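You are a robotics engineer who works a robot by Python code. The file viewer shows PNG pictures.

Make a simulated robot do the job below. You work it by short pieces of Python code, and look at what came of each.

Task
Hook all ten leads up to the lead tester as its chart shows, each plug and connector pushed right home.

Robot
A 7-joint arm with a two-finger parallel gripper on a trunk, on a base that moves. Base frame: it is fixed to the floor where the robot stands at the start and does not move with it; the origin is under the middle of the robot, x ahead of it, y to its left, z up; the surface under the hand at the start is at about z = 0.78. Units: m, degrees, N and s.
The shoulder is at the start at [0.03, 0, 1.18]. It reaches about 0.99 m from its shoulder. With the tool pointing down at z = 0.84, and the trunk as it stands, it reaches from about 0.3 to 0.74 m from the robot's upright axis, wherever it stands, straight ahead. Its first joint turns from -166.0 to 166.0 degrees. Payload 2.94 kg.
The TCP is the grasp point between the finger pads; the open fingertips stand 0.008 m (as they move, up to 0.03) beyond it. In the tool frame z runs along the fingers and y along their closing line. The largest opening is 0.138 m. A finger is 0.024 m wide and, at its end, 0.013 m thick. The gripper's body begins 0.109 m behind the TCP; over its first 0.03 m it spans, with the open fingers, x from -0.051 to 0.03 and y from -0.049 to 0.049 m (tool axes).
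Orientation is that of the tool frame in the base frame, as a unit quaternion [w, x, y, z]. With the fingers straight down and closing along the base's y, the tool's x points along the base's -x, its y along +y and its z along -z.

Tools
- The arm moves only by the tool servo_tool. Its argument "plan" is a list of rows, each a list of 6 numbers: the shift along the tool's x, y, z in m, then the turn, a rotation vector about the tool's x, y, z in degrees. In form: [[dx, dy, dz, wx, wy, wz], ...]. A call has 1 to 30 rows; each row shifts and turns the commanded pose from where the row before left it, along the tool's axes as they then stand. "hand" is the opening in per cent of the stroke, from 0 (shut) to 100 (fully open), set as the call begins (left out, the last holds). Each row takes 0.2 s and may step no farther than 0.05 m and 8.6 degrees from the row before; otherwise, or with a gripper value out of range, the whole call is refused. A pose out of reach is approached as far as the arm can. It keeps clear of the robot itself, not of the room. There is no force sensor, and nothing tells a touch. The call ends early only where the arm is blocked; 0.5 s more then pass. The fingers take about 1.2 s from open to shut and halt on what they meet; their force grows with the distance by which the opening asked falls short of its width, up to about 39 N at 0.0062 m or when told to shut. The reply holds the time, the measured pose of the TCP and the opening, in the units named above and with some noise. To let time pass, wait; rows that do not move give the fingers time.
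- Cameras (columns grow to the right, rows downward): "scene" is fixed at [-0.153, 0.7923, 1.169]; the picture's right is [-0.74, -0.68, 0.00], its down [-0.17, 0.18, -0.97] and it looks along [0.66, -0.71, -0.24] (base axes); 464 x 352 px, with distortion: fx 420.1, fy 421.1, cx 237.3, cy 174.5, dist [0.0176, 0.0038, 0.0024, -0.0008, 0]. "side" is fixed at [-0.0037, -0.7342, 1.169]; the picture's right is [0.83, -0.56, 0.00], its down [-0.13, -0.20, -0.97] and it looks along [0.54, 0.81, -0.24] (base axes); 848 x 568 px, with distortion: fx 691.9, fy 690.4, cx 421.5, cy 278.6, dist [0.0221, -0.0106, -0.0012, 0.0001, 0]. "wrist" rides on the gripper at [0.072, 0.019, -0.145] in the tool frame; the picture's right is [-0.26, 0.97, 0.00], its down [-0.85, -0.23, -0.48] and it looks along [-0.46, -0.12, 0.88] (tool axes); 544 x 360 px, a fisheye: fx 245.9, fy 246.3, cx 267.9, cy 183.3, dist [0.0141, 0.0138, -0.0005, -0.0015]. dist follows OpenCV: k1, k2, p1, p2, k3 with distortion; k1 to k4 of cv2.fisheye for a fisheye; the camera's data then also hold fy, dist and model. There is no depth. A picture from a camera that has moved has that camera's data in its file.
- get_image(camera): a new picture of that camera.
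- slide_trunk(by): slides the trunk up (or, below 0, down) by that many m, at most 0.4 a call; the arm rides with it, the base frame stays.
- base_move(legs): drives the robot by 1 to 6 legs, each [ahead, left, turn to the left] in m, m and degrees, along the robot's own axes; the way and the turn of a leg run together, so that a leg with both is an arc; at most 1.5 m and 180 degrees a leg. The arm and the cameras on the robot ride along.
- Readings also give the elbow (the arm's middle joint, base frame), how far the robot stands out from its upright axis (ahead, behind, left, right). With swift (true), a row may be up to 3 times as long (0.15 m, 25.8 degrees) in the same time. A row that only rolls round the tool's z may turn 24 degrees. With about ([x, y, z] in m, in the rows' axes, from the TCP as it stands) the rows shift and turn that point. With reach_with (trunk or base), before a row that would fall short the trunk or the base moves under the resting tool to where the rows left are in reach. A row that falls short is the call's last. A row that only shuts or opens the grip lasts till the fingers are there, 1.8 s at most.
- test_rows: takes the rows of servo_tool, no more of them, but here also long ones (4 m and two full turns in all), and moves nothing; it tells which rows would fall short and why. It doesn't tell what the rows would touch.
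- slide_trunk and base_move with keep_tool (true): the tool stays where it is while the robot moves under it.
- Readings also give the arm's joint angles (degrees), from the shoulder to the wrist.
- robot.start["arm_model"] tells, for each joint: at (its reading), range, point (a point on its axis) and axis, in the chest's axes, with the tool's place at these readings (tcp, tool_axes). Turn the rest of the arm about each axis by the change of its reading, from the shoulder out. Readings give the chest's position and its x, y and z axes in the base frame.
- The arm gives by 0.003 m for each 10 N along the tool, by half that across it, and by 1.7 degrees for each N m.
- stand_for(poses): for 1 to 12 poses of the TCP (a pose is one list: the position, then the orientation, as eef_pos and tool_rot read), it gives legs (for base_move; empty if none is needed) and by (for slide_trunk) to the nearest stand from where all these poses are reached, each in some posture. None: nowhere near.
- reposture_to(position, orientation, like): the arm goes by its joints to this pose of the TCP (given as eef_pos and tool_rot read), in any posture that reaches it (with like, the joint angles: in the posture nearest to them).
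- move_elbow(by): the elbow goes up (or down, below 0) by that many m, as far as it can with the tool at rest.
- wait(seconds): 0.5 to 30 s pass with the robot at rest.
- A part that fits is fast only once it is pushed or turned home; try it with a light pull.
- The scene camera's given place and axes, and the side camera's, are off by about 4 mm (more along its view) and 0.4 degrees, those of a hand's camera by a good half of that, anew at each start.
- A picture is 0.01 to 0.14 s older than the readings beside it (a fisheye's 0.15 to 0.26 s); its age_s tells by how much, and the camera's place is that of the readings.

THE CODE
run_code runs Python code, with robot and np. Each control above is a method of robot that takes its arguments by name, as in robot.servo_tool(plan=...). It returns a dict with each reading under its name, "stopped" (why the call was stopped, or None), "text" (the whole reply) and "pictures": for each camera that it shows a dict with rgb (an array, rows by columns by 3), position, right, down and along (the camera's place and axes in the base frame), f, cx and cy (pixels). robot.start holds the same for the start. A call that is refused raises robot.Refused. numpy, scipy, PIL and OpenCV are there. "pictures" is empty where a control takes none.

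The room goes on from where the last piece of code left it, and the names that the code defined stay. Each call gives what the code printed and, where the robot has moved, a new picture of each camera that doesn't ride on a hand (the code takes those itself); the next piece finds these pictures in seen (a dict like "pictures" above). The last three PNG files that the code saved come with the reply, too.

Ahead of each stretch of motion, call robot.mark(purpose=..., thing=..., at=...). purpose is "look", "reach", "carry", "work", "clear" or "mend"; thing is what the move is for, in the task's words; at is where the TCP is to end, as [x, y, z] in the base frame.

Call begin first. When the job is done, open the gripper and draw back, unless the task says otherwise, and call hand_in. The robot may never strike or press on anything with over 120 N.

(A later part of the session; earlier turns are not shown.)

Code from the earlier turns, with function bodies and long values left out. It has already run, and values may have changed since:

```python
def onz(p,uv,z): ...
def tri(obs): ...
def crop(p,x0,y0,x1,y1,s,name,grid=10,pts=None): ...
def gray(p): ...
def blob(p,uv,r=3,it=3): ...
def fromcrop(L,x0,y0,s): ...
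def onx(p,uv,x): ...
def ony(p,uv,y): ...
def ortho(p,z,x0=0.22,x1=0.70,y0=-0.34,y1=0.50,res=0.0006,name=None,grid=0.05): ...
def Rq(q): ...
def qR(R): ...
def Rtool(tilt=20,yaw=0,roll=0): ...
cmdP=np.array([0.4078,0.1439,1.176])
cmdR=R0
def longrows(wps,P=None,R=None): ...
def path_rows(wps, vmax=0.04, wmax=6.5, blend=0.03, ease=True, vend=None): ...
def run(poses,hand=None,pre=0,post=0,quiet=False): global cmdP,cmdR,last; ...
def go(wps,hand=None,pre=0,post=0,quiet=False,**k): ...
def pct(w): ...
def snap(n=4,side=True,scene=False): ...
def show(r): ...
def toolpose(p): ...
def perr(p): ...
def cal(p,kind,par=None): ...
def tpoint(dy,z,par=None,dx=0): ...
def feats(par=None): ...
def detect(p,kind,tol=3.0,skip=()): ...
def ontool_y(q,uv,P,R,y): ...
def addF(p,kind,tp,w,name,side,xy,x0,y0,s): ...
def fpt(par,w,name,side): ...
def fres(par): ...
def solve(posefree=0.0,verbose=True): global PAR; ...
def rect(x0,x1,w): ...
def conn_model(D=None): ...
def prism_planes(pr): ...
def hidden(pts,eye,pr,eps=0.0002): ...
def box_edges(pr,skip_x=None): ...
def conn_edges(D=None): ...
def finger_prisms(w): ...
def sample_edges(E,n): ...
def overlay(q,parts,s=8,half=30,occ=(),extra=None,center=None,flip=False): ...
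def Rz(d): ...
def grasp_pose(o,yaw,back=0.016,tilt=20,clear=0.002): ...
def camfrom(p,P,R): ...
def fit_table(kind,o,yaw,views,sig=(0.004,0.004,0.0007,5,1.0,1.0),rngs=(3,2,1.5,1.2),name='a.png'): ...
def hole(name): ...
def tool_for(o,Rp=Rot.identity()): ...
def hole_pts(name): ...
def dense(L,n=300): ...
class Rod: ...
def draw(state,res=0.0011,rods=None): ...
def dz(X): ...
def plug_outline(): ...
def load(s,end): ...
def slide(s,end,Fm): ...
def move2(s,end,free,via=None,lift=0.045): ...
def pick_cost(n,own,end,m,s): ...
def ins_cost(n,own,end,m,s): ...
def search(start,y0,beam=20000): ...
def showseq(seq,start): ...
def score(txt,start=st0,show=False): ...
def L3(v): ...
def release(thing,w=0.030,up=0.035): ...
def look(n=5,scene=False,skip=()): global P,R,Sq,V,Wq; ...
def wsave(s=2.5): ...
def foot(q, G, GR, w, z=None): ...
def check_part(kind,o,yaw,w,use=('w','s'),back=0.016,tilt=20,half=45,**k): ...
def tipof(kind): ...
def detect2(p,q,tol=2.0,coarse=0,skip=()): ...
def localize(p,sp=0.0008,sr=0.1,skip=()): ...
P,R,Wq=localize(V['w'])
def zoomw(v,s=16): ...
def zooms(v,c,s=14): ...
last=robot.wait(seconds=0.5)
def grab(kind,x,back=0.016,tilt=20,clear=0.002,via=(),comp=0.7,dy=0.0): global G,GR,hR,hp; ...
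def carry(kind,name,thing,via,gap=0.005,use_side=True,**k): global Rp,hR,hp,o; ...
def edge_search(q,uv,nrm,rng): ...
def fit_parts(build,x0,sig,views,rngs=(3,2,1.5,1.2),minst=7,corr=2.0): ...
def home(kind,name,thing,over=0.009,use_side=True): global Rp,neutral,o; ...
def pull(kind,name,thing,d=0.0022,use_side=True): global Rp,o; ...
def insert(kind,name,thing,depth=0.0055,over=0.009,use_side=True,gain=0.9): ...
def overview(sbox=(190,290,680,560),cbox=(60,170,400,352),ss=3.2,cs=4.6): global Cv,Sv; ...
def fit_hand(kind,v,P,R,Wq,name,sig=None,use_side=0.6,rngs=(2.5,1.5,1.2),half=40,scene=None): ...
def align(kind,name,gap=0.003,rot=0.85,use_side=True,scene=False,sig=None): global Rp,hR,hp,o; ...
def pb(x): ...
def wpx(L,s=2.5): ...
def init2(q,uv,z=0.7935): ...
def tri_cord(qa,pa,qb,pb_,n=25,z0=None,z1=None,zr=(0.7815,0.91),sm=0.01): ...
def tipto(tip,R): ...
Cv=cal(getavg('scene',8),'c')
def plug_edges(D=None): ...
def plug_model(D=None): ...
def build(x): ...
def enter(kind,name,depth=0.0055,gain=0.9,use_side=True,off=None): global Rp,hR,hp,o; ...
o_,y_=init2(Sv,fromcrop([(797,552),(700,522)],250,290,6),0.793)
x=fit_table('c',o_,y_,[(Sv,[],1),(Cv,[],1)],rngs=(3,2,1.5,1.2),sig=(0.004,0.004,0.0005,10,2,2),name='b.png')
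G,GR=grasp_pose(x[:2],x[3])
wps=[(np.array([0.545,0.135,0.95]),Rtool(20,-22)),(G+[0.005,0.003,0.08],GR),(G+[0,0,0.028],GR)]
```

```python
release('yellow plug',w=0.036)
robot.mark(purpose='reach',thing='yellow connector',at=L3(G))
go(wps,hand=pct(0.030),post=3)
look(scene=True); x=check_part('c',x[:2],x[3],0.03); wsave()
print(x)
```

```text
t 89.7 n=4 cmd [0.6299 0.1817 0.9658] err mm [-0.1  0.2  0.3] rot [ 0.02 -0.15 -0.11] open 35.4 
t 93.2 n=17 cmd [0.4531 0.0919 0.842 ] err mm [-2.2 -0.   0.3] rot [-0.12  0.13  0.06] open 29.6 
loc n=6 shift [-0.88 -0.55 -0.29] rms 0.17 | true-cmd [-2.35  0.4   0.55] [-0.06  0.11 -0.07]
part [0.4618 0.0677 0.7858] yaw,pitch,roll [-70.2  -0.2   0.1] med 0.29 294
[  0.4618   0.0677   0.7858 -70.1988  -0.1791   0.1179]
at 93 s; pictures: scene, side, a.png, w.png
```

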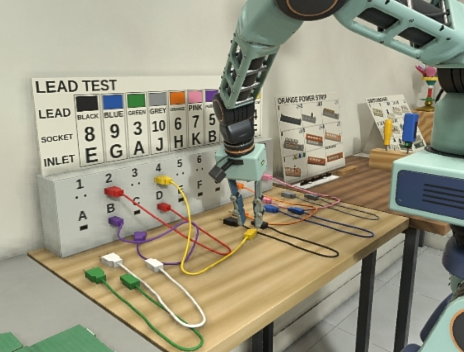

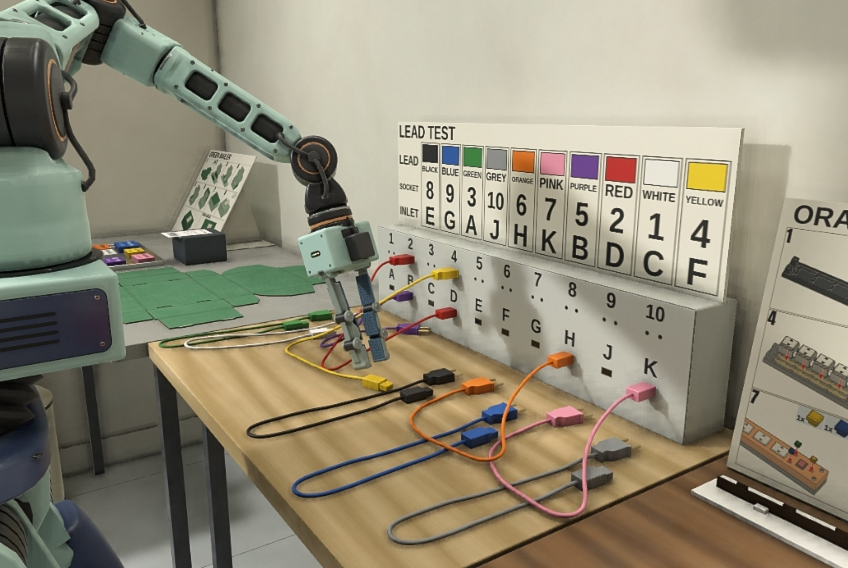

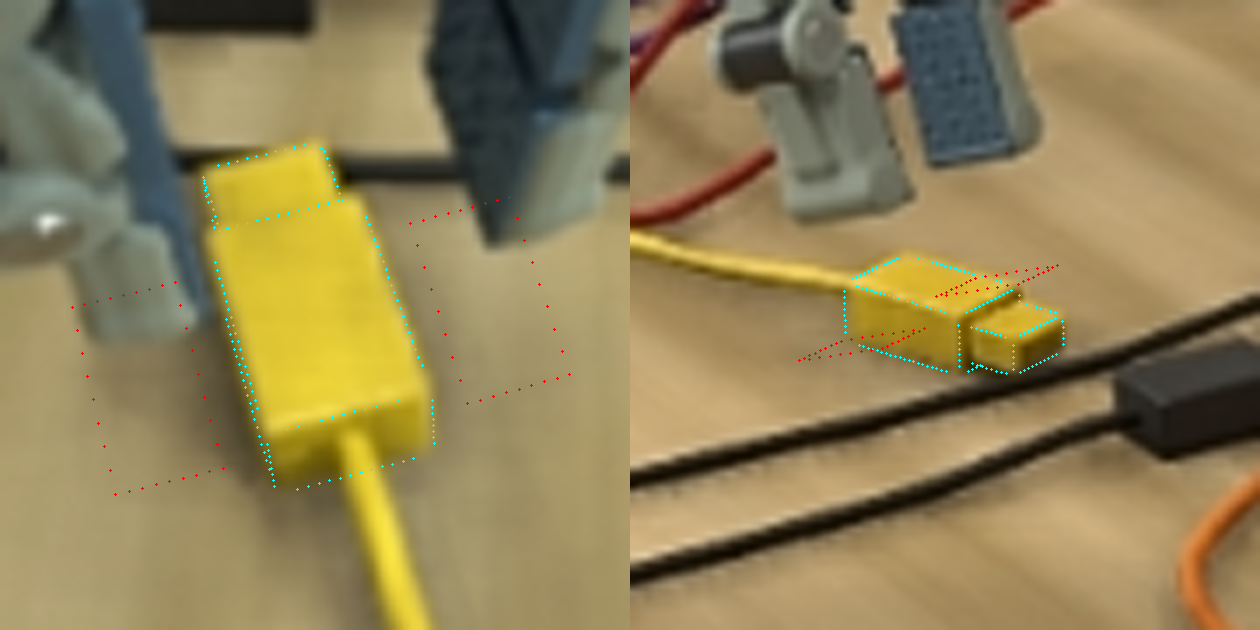

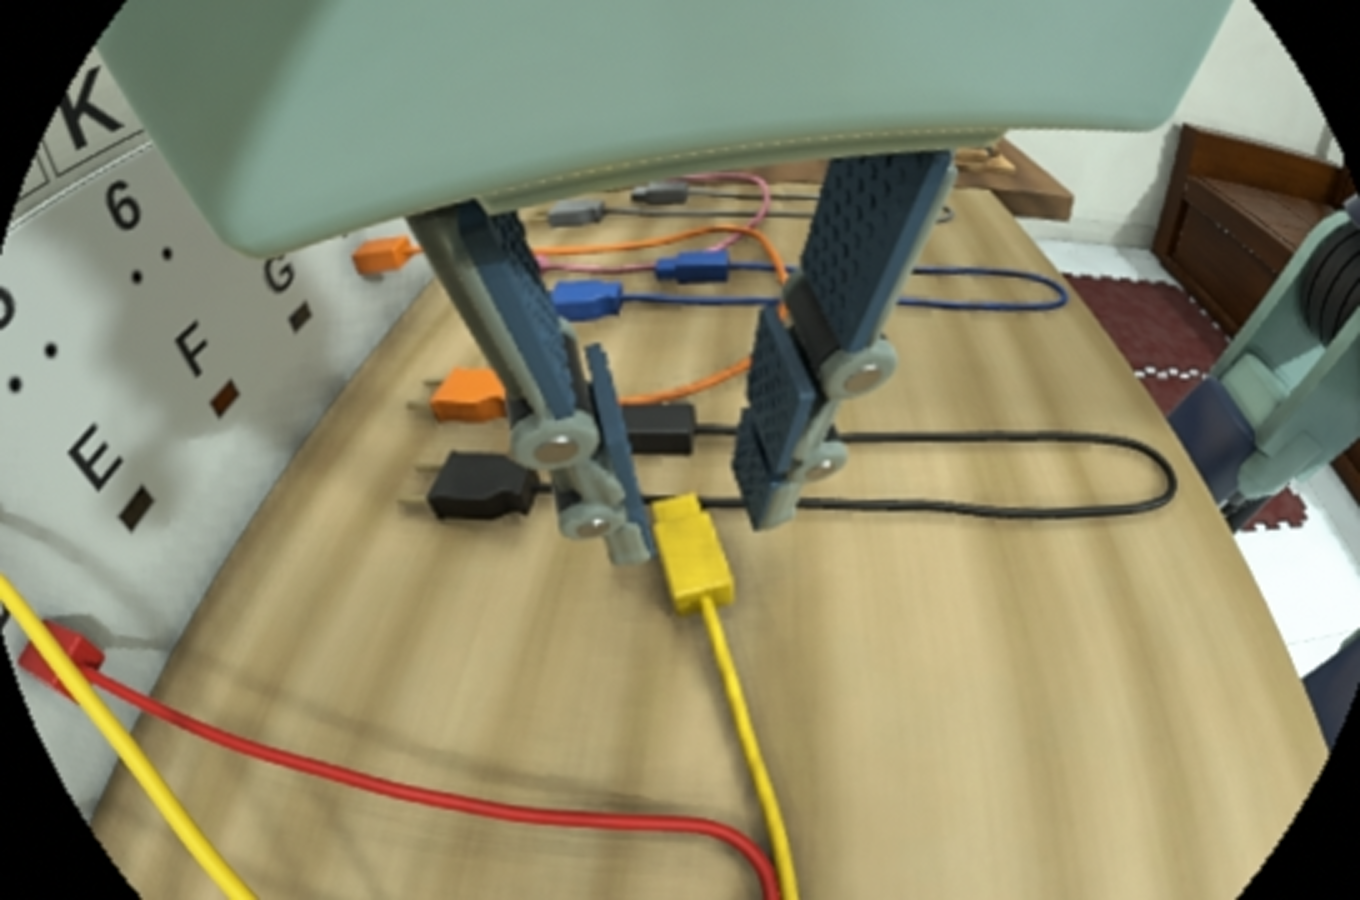

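```python
import inspect
grab('c',x)
print('opening',last['opening'])
if 0.0185<last['opening']<0.0215:
    carry('c','F','yellow connector',via=lambda Tp,TR:[(G+[0.004,-0.002,0.035],GR),(np.array([0.53,0.058,Tp[2]+0.012]),Rtool(20,-30)),(Tp-[0.045,0,0],TR)])
```

```text
t 94.3 n=4 cmd [0.4546 0.0921 0.8136] err mm [0.7 0.  1.6] rot [-0.12  0.13  0.27] open 29.6 
t 95.1 n=1 cmd [0.4546 0.0921 0.8136] err mm [ 0.7 -0.1  1.6] rot [-0.12  0.13  0.27] open 20.2 
loc n=4 shift [-0.52 -0.2  -0.74] rms 0.07 | true-cmd [-0.29 -0.13  0.72] [0.01 0.19 0.19]
hp [-0.0141  0.      0.0354]
opening 0.0202
t 99.0 n=19 cmd [0.6273 0.0448 0.8626] err mm [-0.5  0.1  1.5] rot [-0.07  0.08 -0.25] open 20.3 
loc n=15 shift [-0.24 -1.07 -0.14] rms 0.06 | true-cmd [-0.07  0.15  0.28] [-0.03 -0.05 -0.2 ]
  inhand change [ 0.83 -0.    0.12] [-0.15  0.89  0.01] med 0.24 100 | tip-hole [-4.21 -0.05  0.12] ypr [-0.35  0.84 -0.02] | rigid [-5.04  0.01  0.32]
at 99 s; pictures: scene, side, a.png, w.png
```

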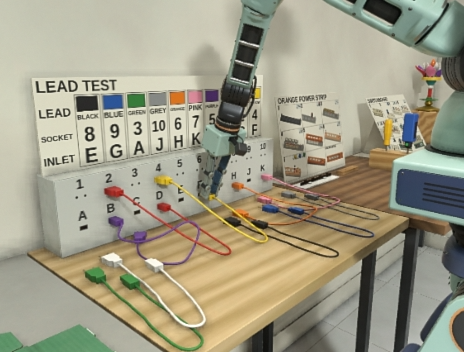

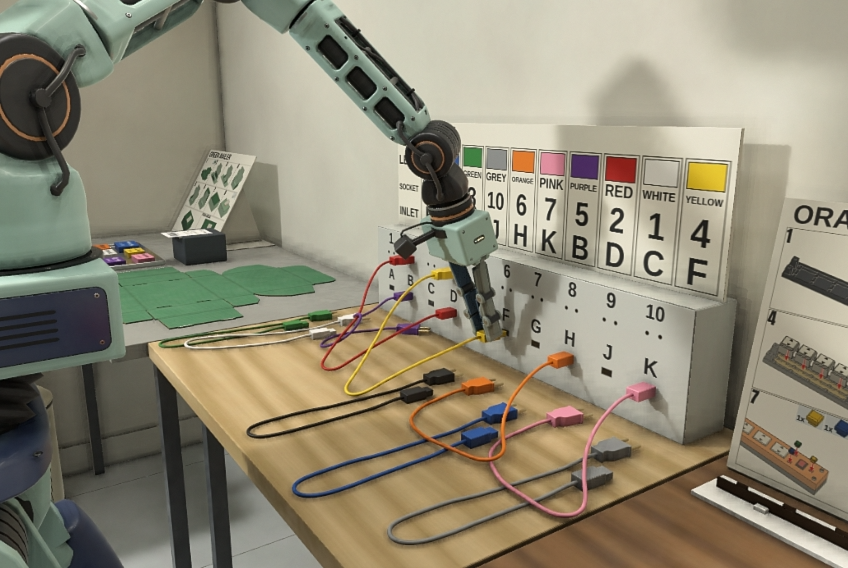

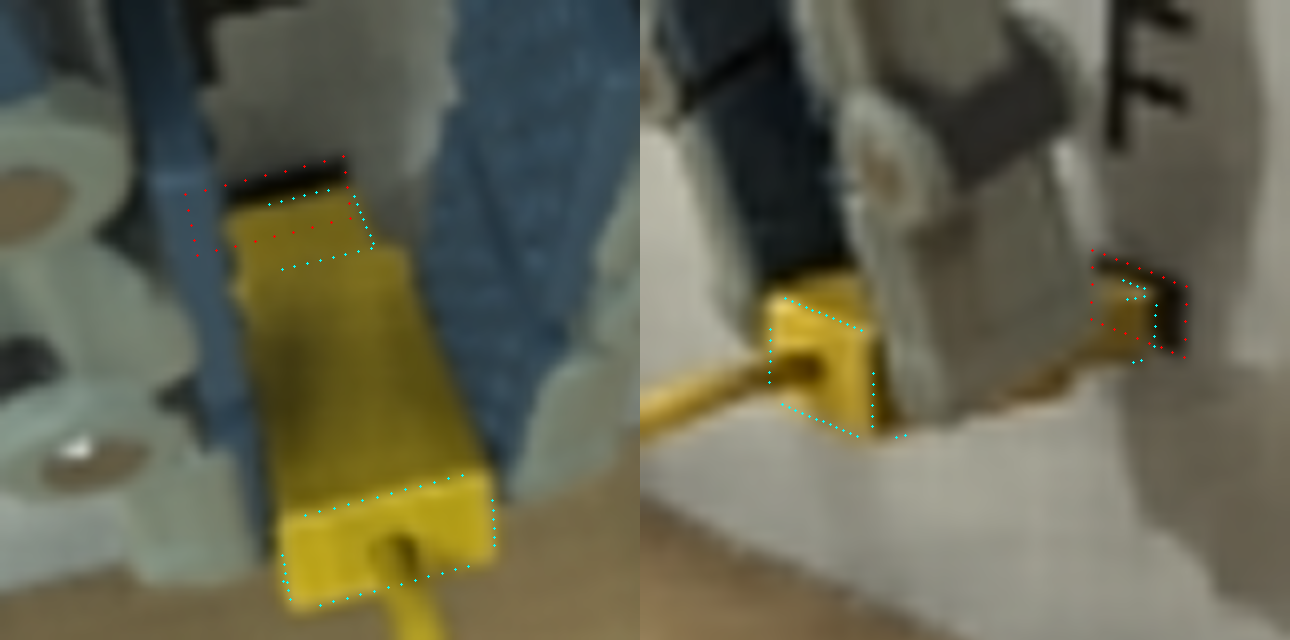

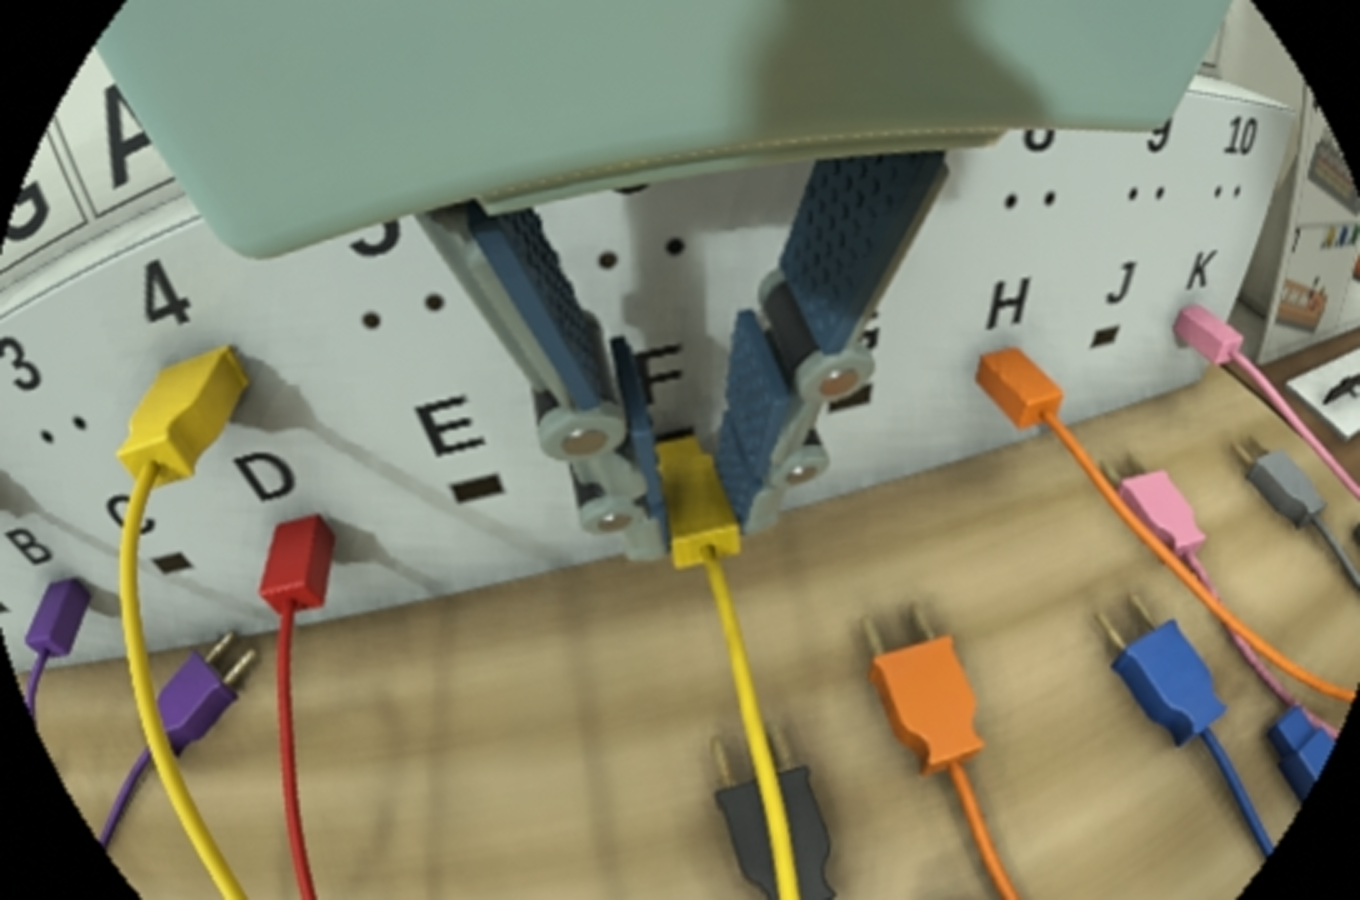

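```python
ok=insert('c','F','yellow connector'); print(ok)
```

```text
t 100.7 n=8 cmd [0.637  0.045  0.8622] err mm [-1.6  0.4 -0.6] rot [ 0.04  0.3  -0.23] open 20.3 
loc n=14 shift [-1.41 -0.76 -1.17] rms 0.06 | true-cmd [-1.89 -0.04  0.16] [ 0.01  0.15 -0.16]
  inhand change [-0.04  0.02  0.02] [-0.11  0.23  0.01] med 0.19 80 | tip-hole [ 3.53 -0.03 -0.68] ypr [-0.42  1.27  0.03] | rigid [ 3.57 -0.02 -0.62]
t 102.2 n=7 cmd [0.6532 0.045  0.8622] err mm [-7.1  0.7  0.2] rot [-0.09  0.89 -0.13] open 20.3 
loc n=15 shift [-0.22 -1.17 -0.63] rms 0.06 | true-cmd [-8.47 -0.07  0.51] [-0.02  0.85 -0.09]
  inhand change [0.05 0.   0.01] [-0.03  0.17  0.02] med 0.19 73 | tip-hole [12.95 -0.03 -0.79] ypr [-0.28  1.91  0.  ] | rigid [12.9  -0.02 -0.74]
pressed: gap -0.16
t 103.5 n=6 cmd [0.6426 0.045  0.8622] err mm [ 3.1 -1.2  0.6] rot [ 0.02 -0.39 -0.11] open 20.3 
loc n=15 shift [-0.55 -1.34  0.1 ] rms 0.11 | true-cmd [ 1.61 -0.01 -0.09] [-0.06 -0.24 -0.15]
  inhand change [ 0.01  0.01 -0.  ] [-0.03  0.18  0.02] med 0.19 74 | tip-hole [12.87 -0.02 -0.66] ypr [-0.34  0.84 -0.03] | rigid [12.86 -0.02 -0.59]
pulled: gap -0.07 moved back 0.59
True
at 104 s; pictures: scene, side, a.png, w.png
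```

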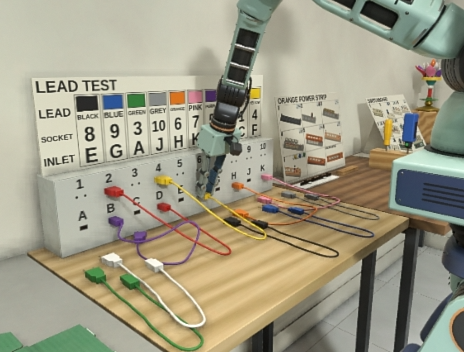

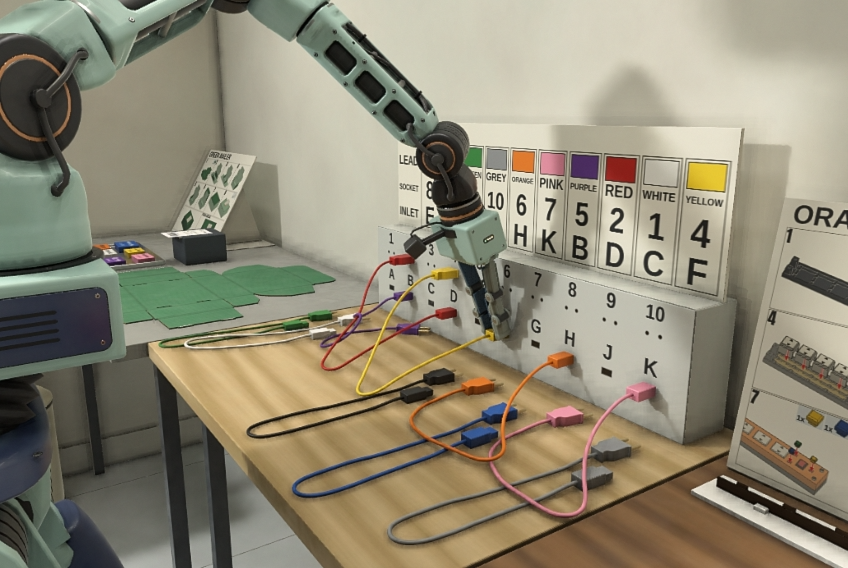

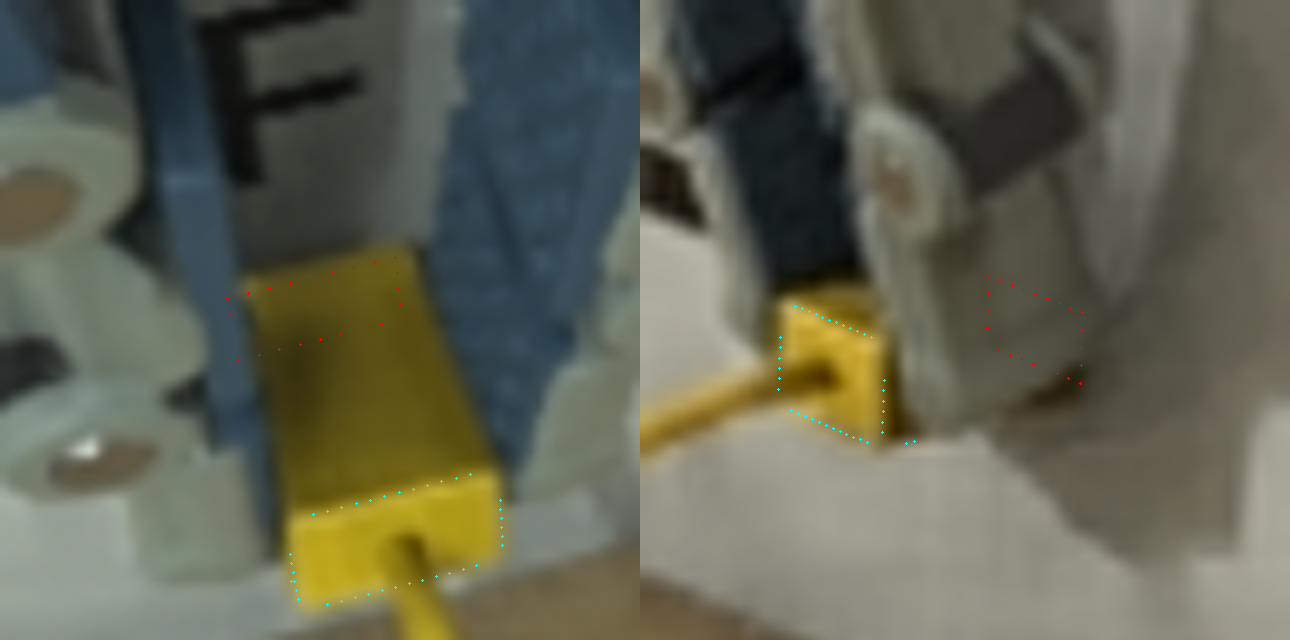

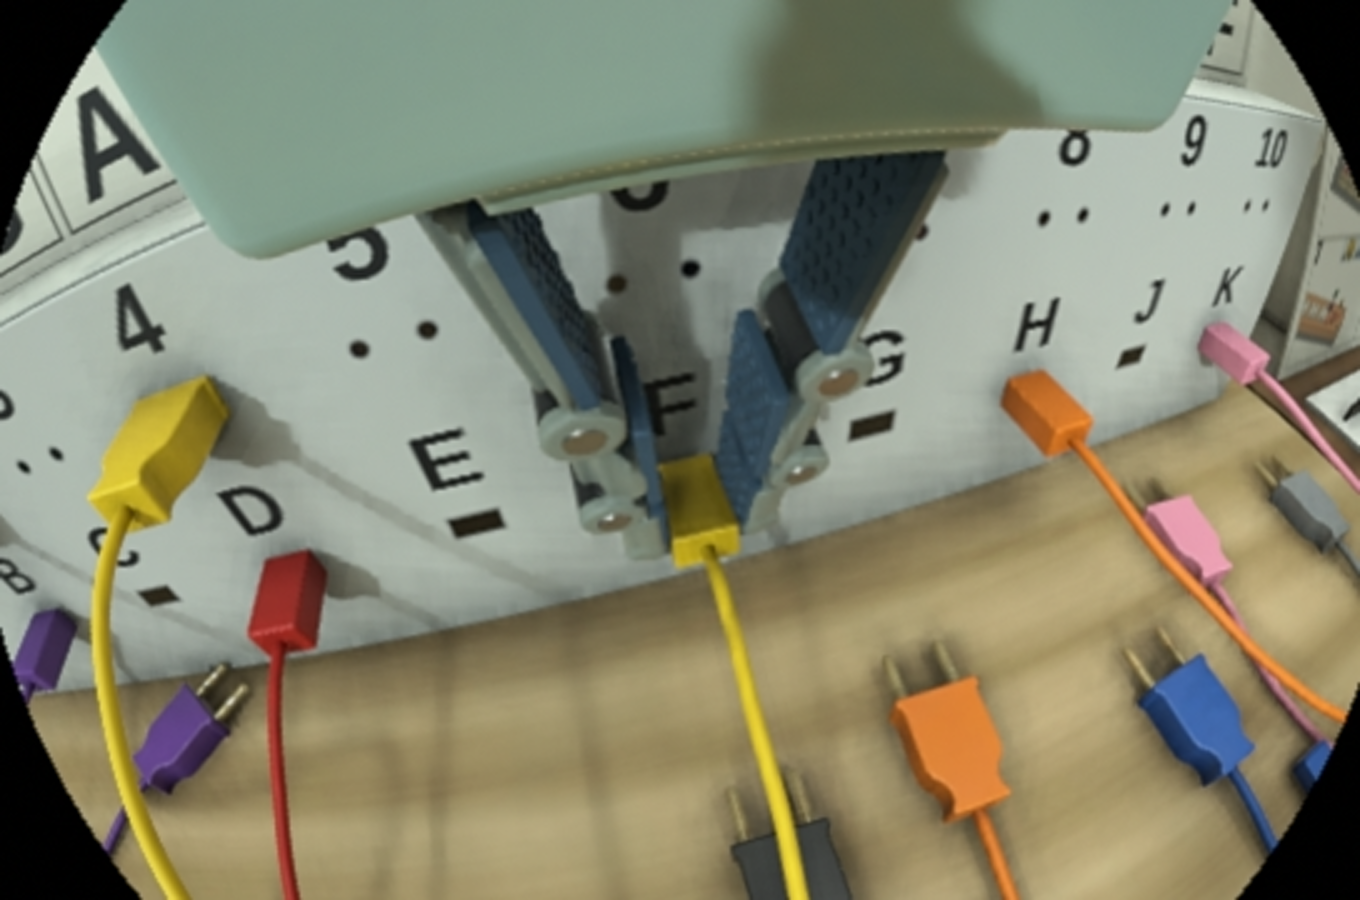

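```python
look(scene=True)
o_,yw=init2(Wq,wpx([(935,693),(978,808)]),z=0.795); print(o_,yw)
x=check_part('p',o_,yw,0.036,back=0.0165)
overview()
```

```text
loc n=15 shift [-0.55 -1.34  0.1 ] rms 0.11 | true-cmd [ 1.61 -0.01 -0.09] [-0.06 -0.24 -0.15]
[ 0.5885 -0.0119] -6.652989009001009
part [ 0.5908 -0.0139  0.7861] yaw,pitch,roll [-4.9 -0.4 -0.1] med 0.14 192
at 104 s; pictures: a.png, b.png, c.png
```

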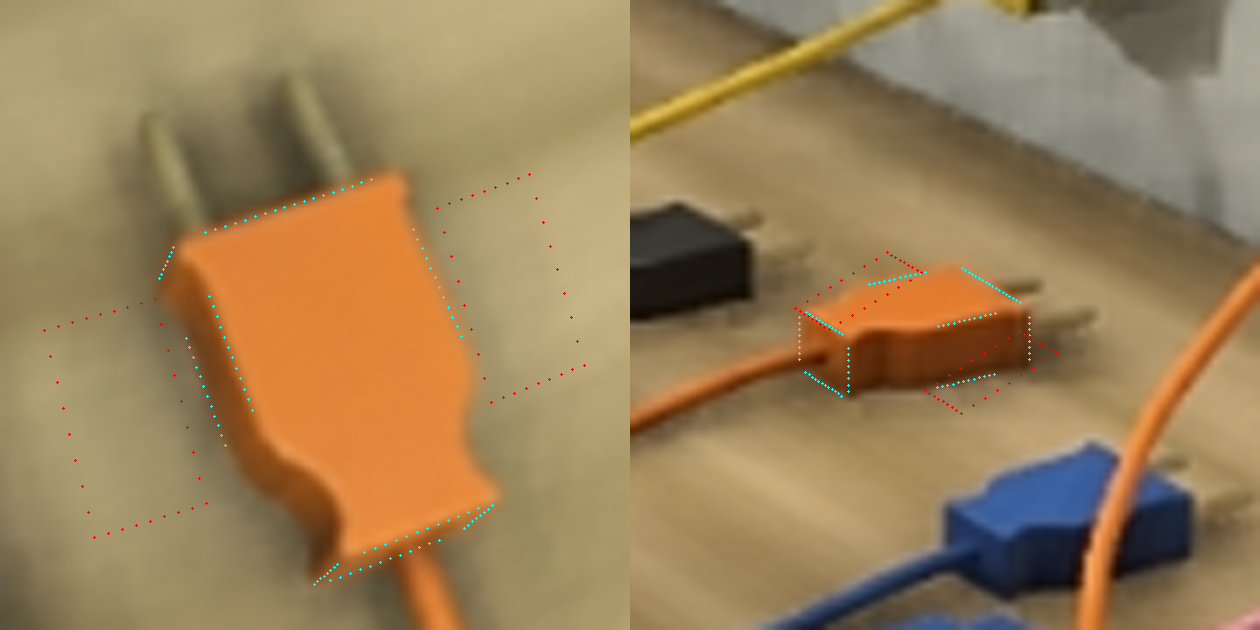

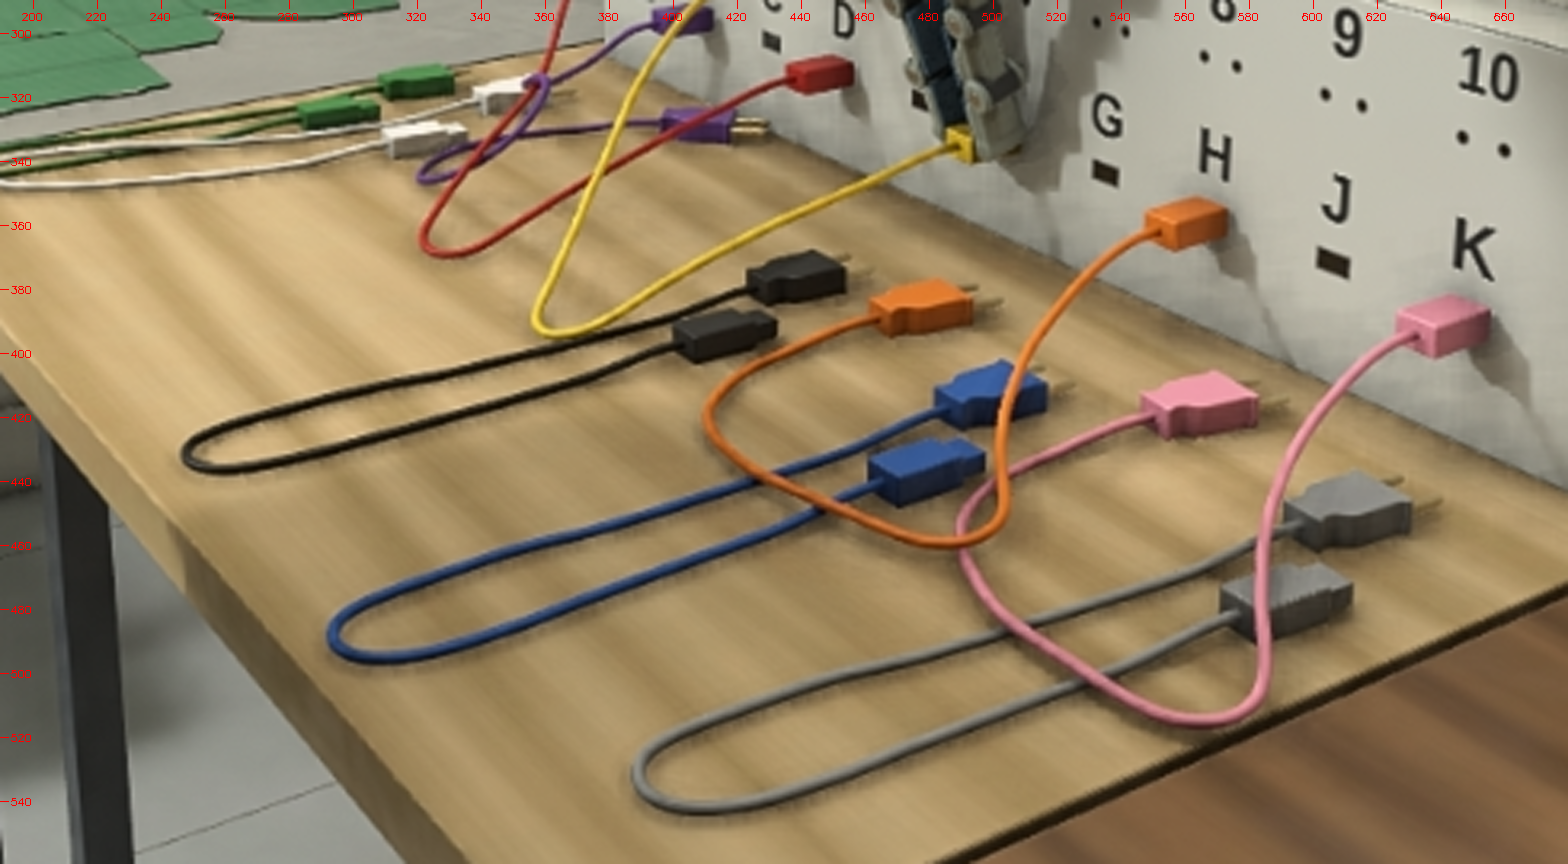

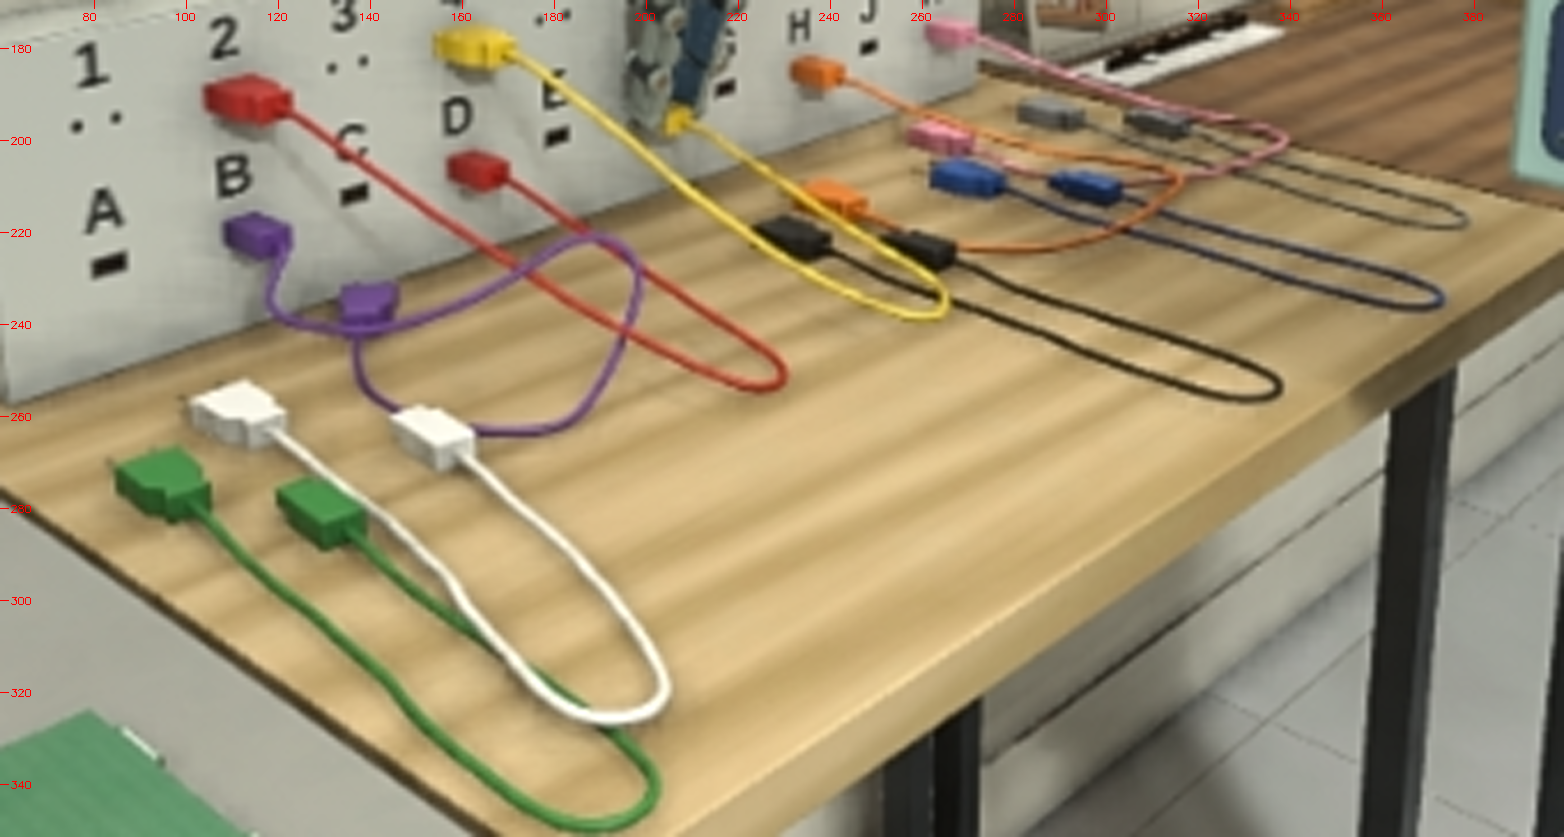

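```python
G,GR=grasp_pose(x[:2],x[3],0.0165,20,0.0017)
release('yellow connector',w=0.036)
robot.mark(purpose='reach',thing='orange plug',at=L3(G))
go([(G+[0.006,0.006,0.075],GR),(G+[0,0,0.028],GR)],hand=pct(0.036),post=3)
look(); x=check_part('p',x[:2],x[3],0.036,back=0.0165); wsave()
```

```text
t 105.2 n=4 cmd [0.6306 0.045  0.8951] err mm [ 0.3 -0.4  0.2] rot [ 0.02 -0.39 -0.11] open 36.1 
t 107.0 n=8 cmd [ 0.5642 -0.0116  0.8417] err mm [ 0.7 -1.1 -0.5] rot [ 0.07  0.17 -0.09] open 36.1 
loc n=3 shift [-0.24  0.23 -0.15] rms 0.04 | true-cmd [ 0.85 -0.44 -1.29] [-0.04  0.26 -0.17]
part [ 0.5909 -0.0139  0.7862] yaw,pitch,roll [-4.6 -0.8 -0.3] med 0.20 186
at 107 s; pictures: scene, side, a.png, w.png
```

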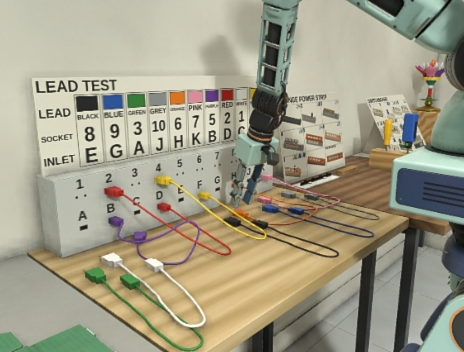

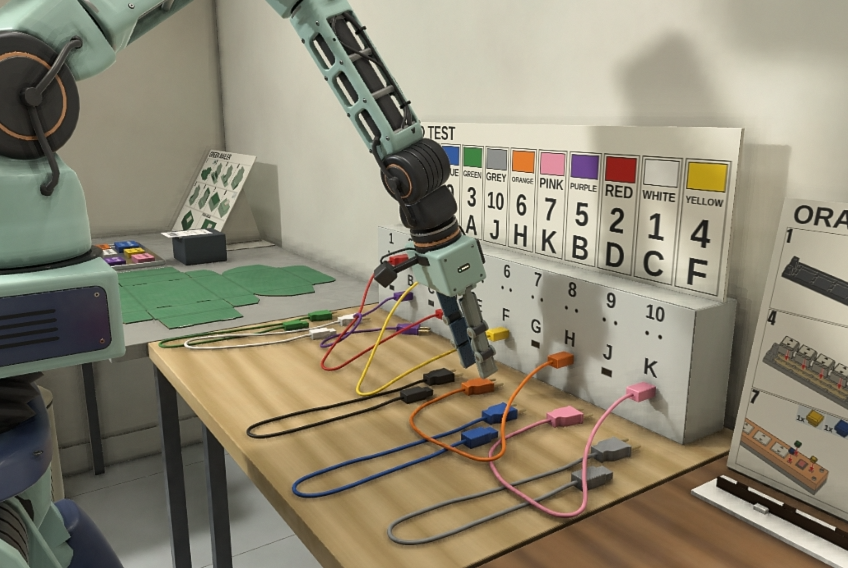

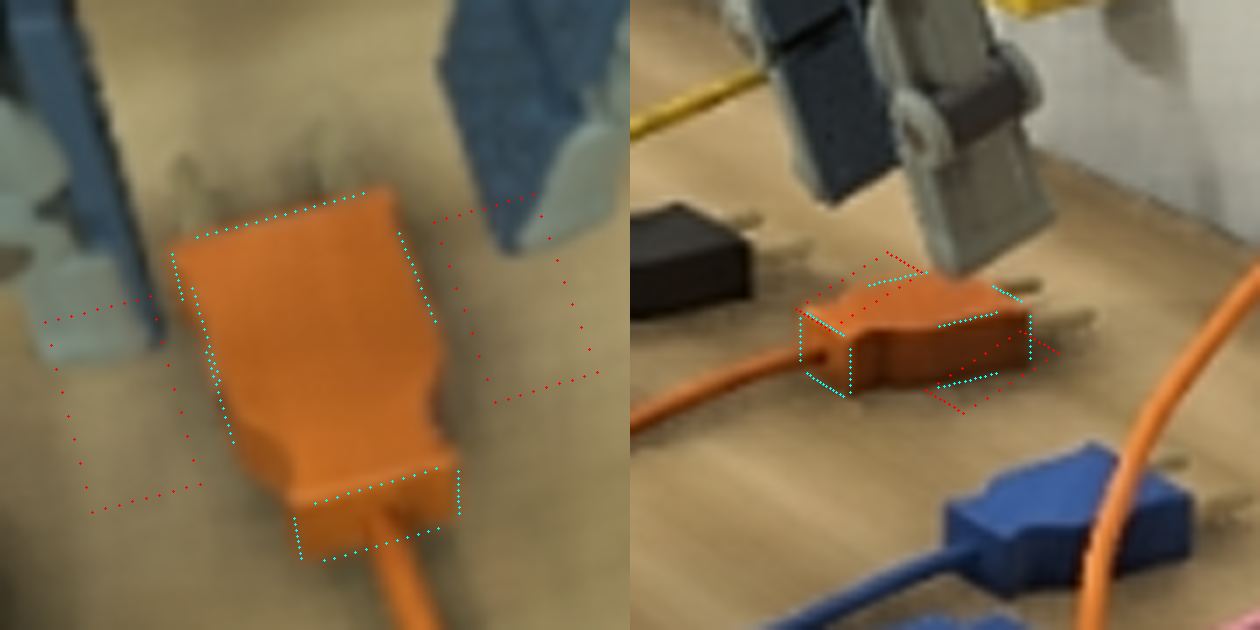

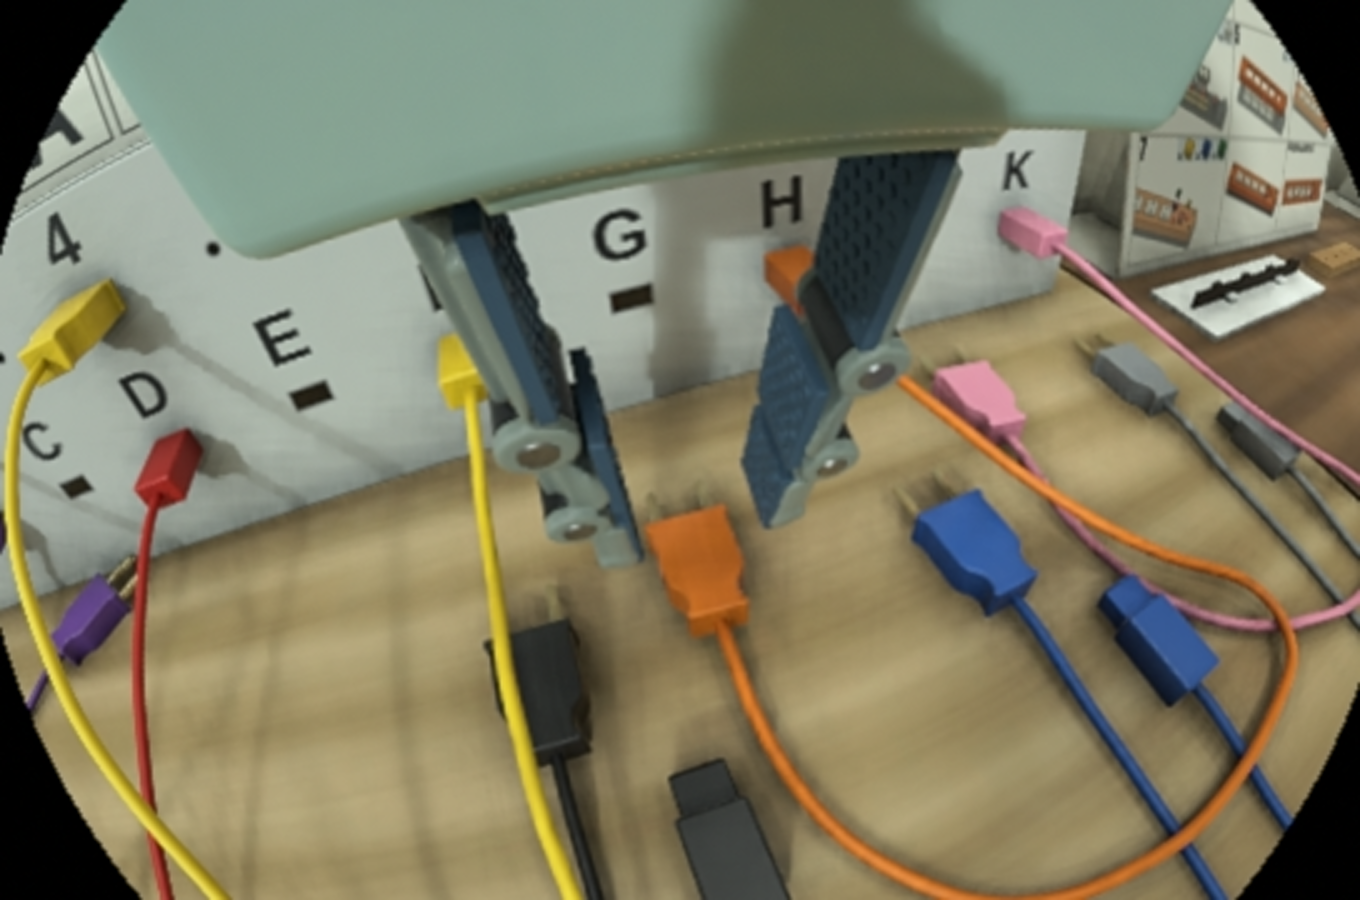

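```python
grab('p',x,back=0.0165,clear=0.0017)
print('opening',last['opening'])
if 0.0265<last['opening']<0.029:
    carry('p',6,'orange plug',via=lambda Tp,TR:[(G+[-0.002,0,0.05],GR),(np.array([0.56,0.015,Tp[2]+0.004]),TR),(Tp-[0.04,0,0],TR)])
```

```text
t 108.1 n=3 cmd [ 0.5638 -0.0114  0.8146] err mm [-0.6  0.1 -1.9] rot [ 0.04  0.41 -0.16] open 36.1 
t 108.8 n=1 cmd [ 0.5638 -0.0114  0.8146] err mm [-0.1  0.3 -1.5] rot [ 0.04  0.41 -0.16] open 27.6 
loc n=0 shift [0. 0. 0.] rms -1.00 | true-cmd [ 0.7   0.54 -0.86] [ 0.07  0.27 -0.1 ]
hp [-0.0158  0.      0.0349]
opening 0.0276
t 111.1 n=11 cmd [0.6196 0.0448 0.9316] err mm [-1.3  0.5 -1.3] rot [-0.07  0.19 -0.25] open 27.6 
loc n=13 shift [ 0.09 -1.42  0.46] rms 0.07 | true-cmd [-2.11  0.55 -1.51] [-0.19  0.14 -0.15]
  inhand change [ 1.46 -0.03  0.21] [ 0.16  0.4  -0.  ] med 0.24 97 | tip-hole [-5.72  0.38 -1.61] ypr [ 0.01  0.55 -0.2 ] | rigid [-7.18  0.34 -1.63]
at 111 s; pictures: scene, side, a.png, w.png
```

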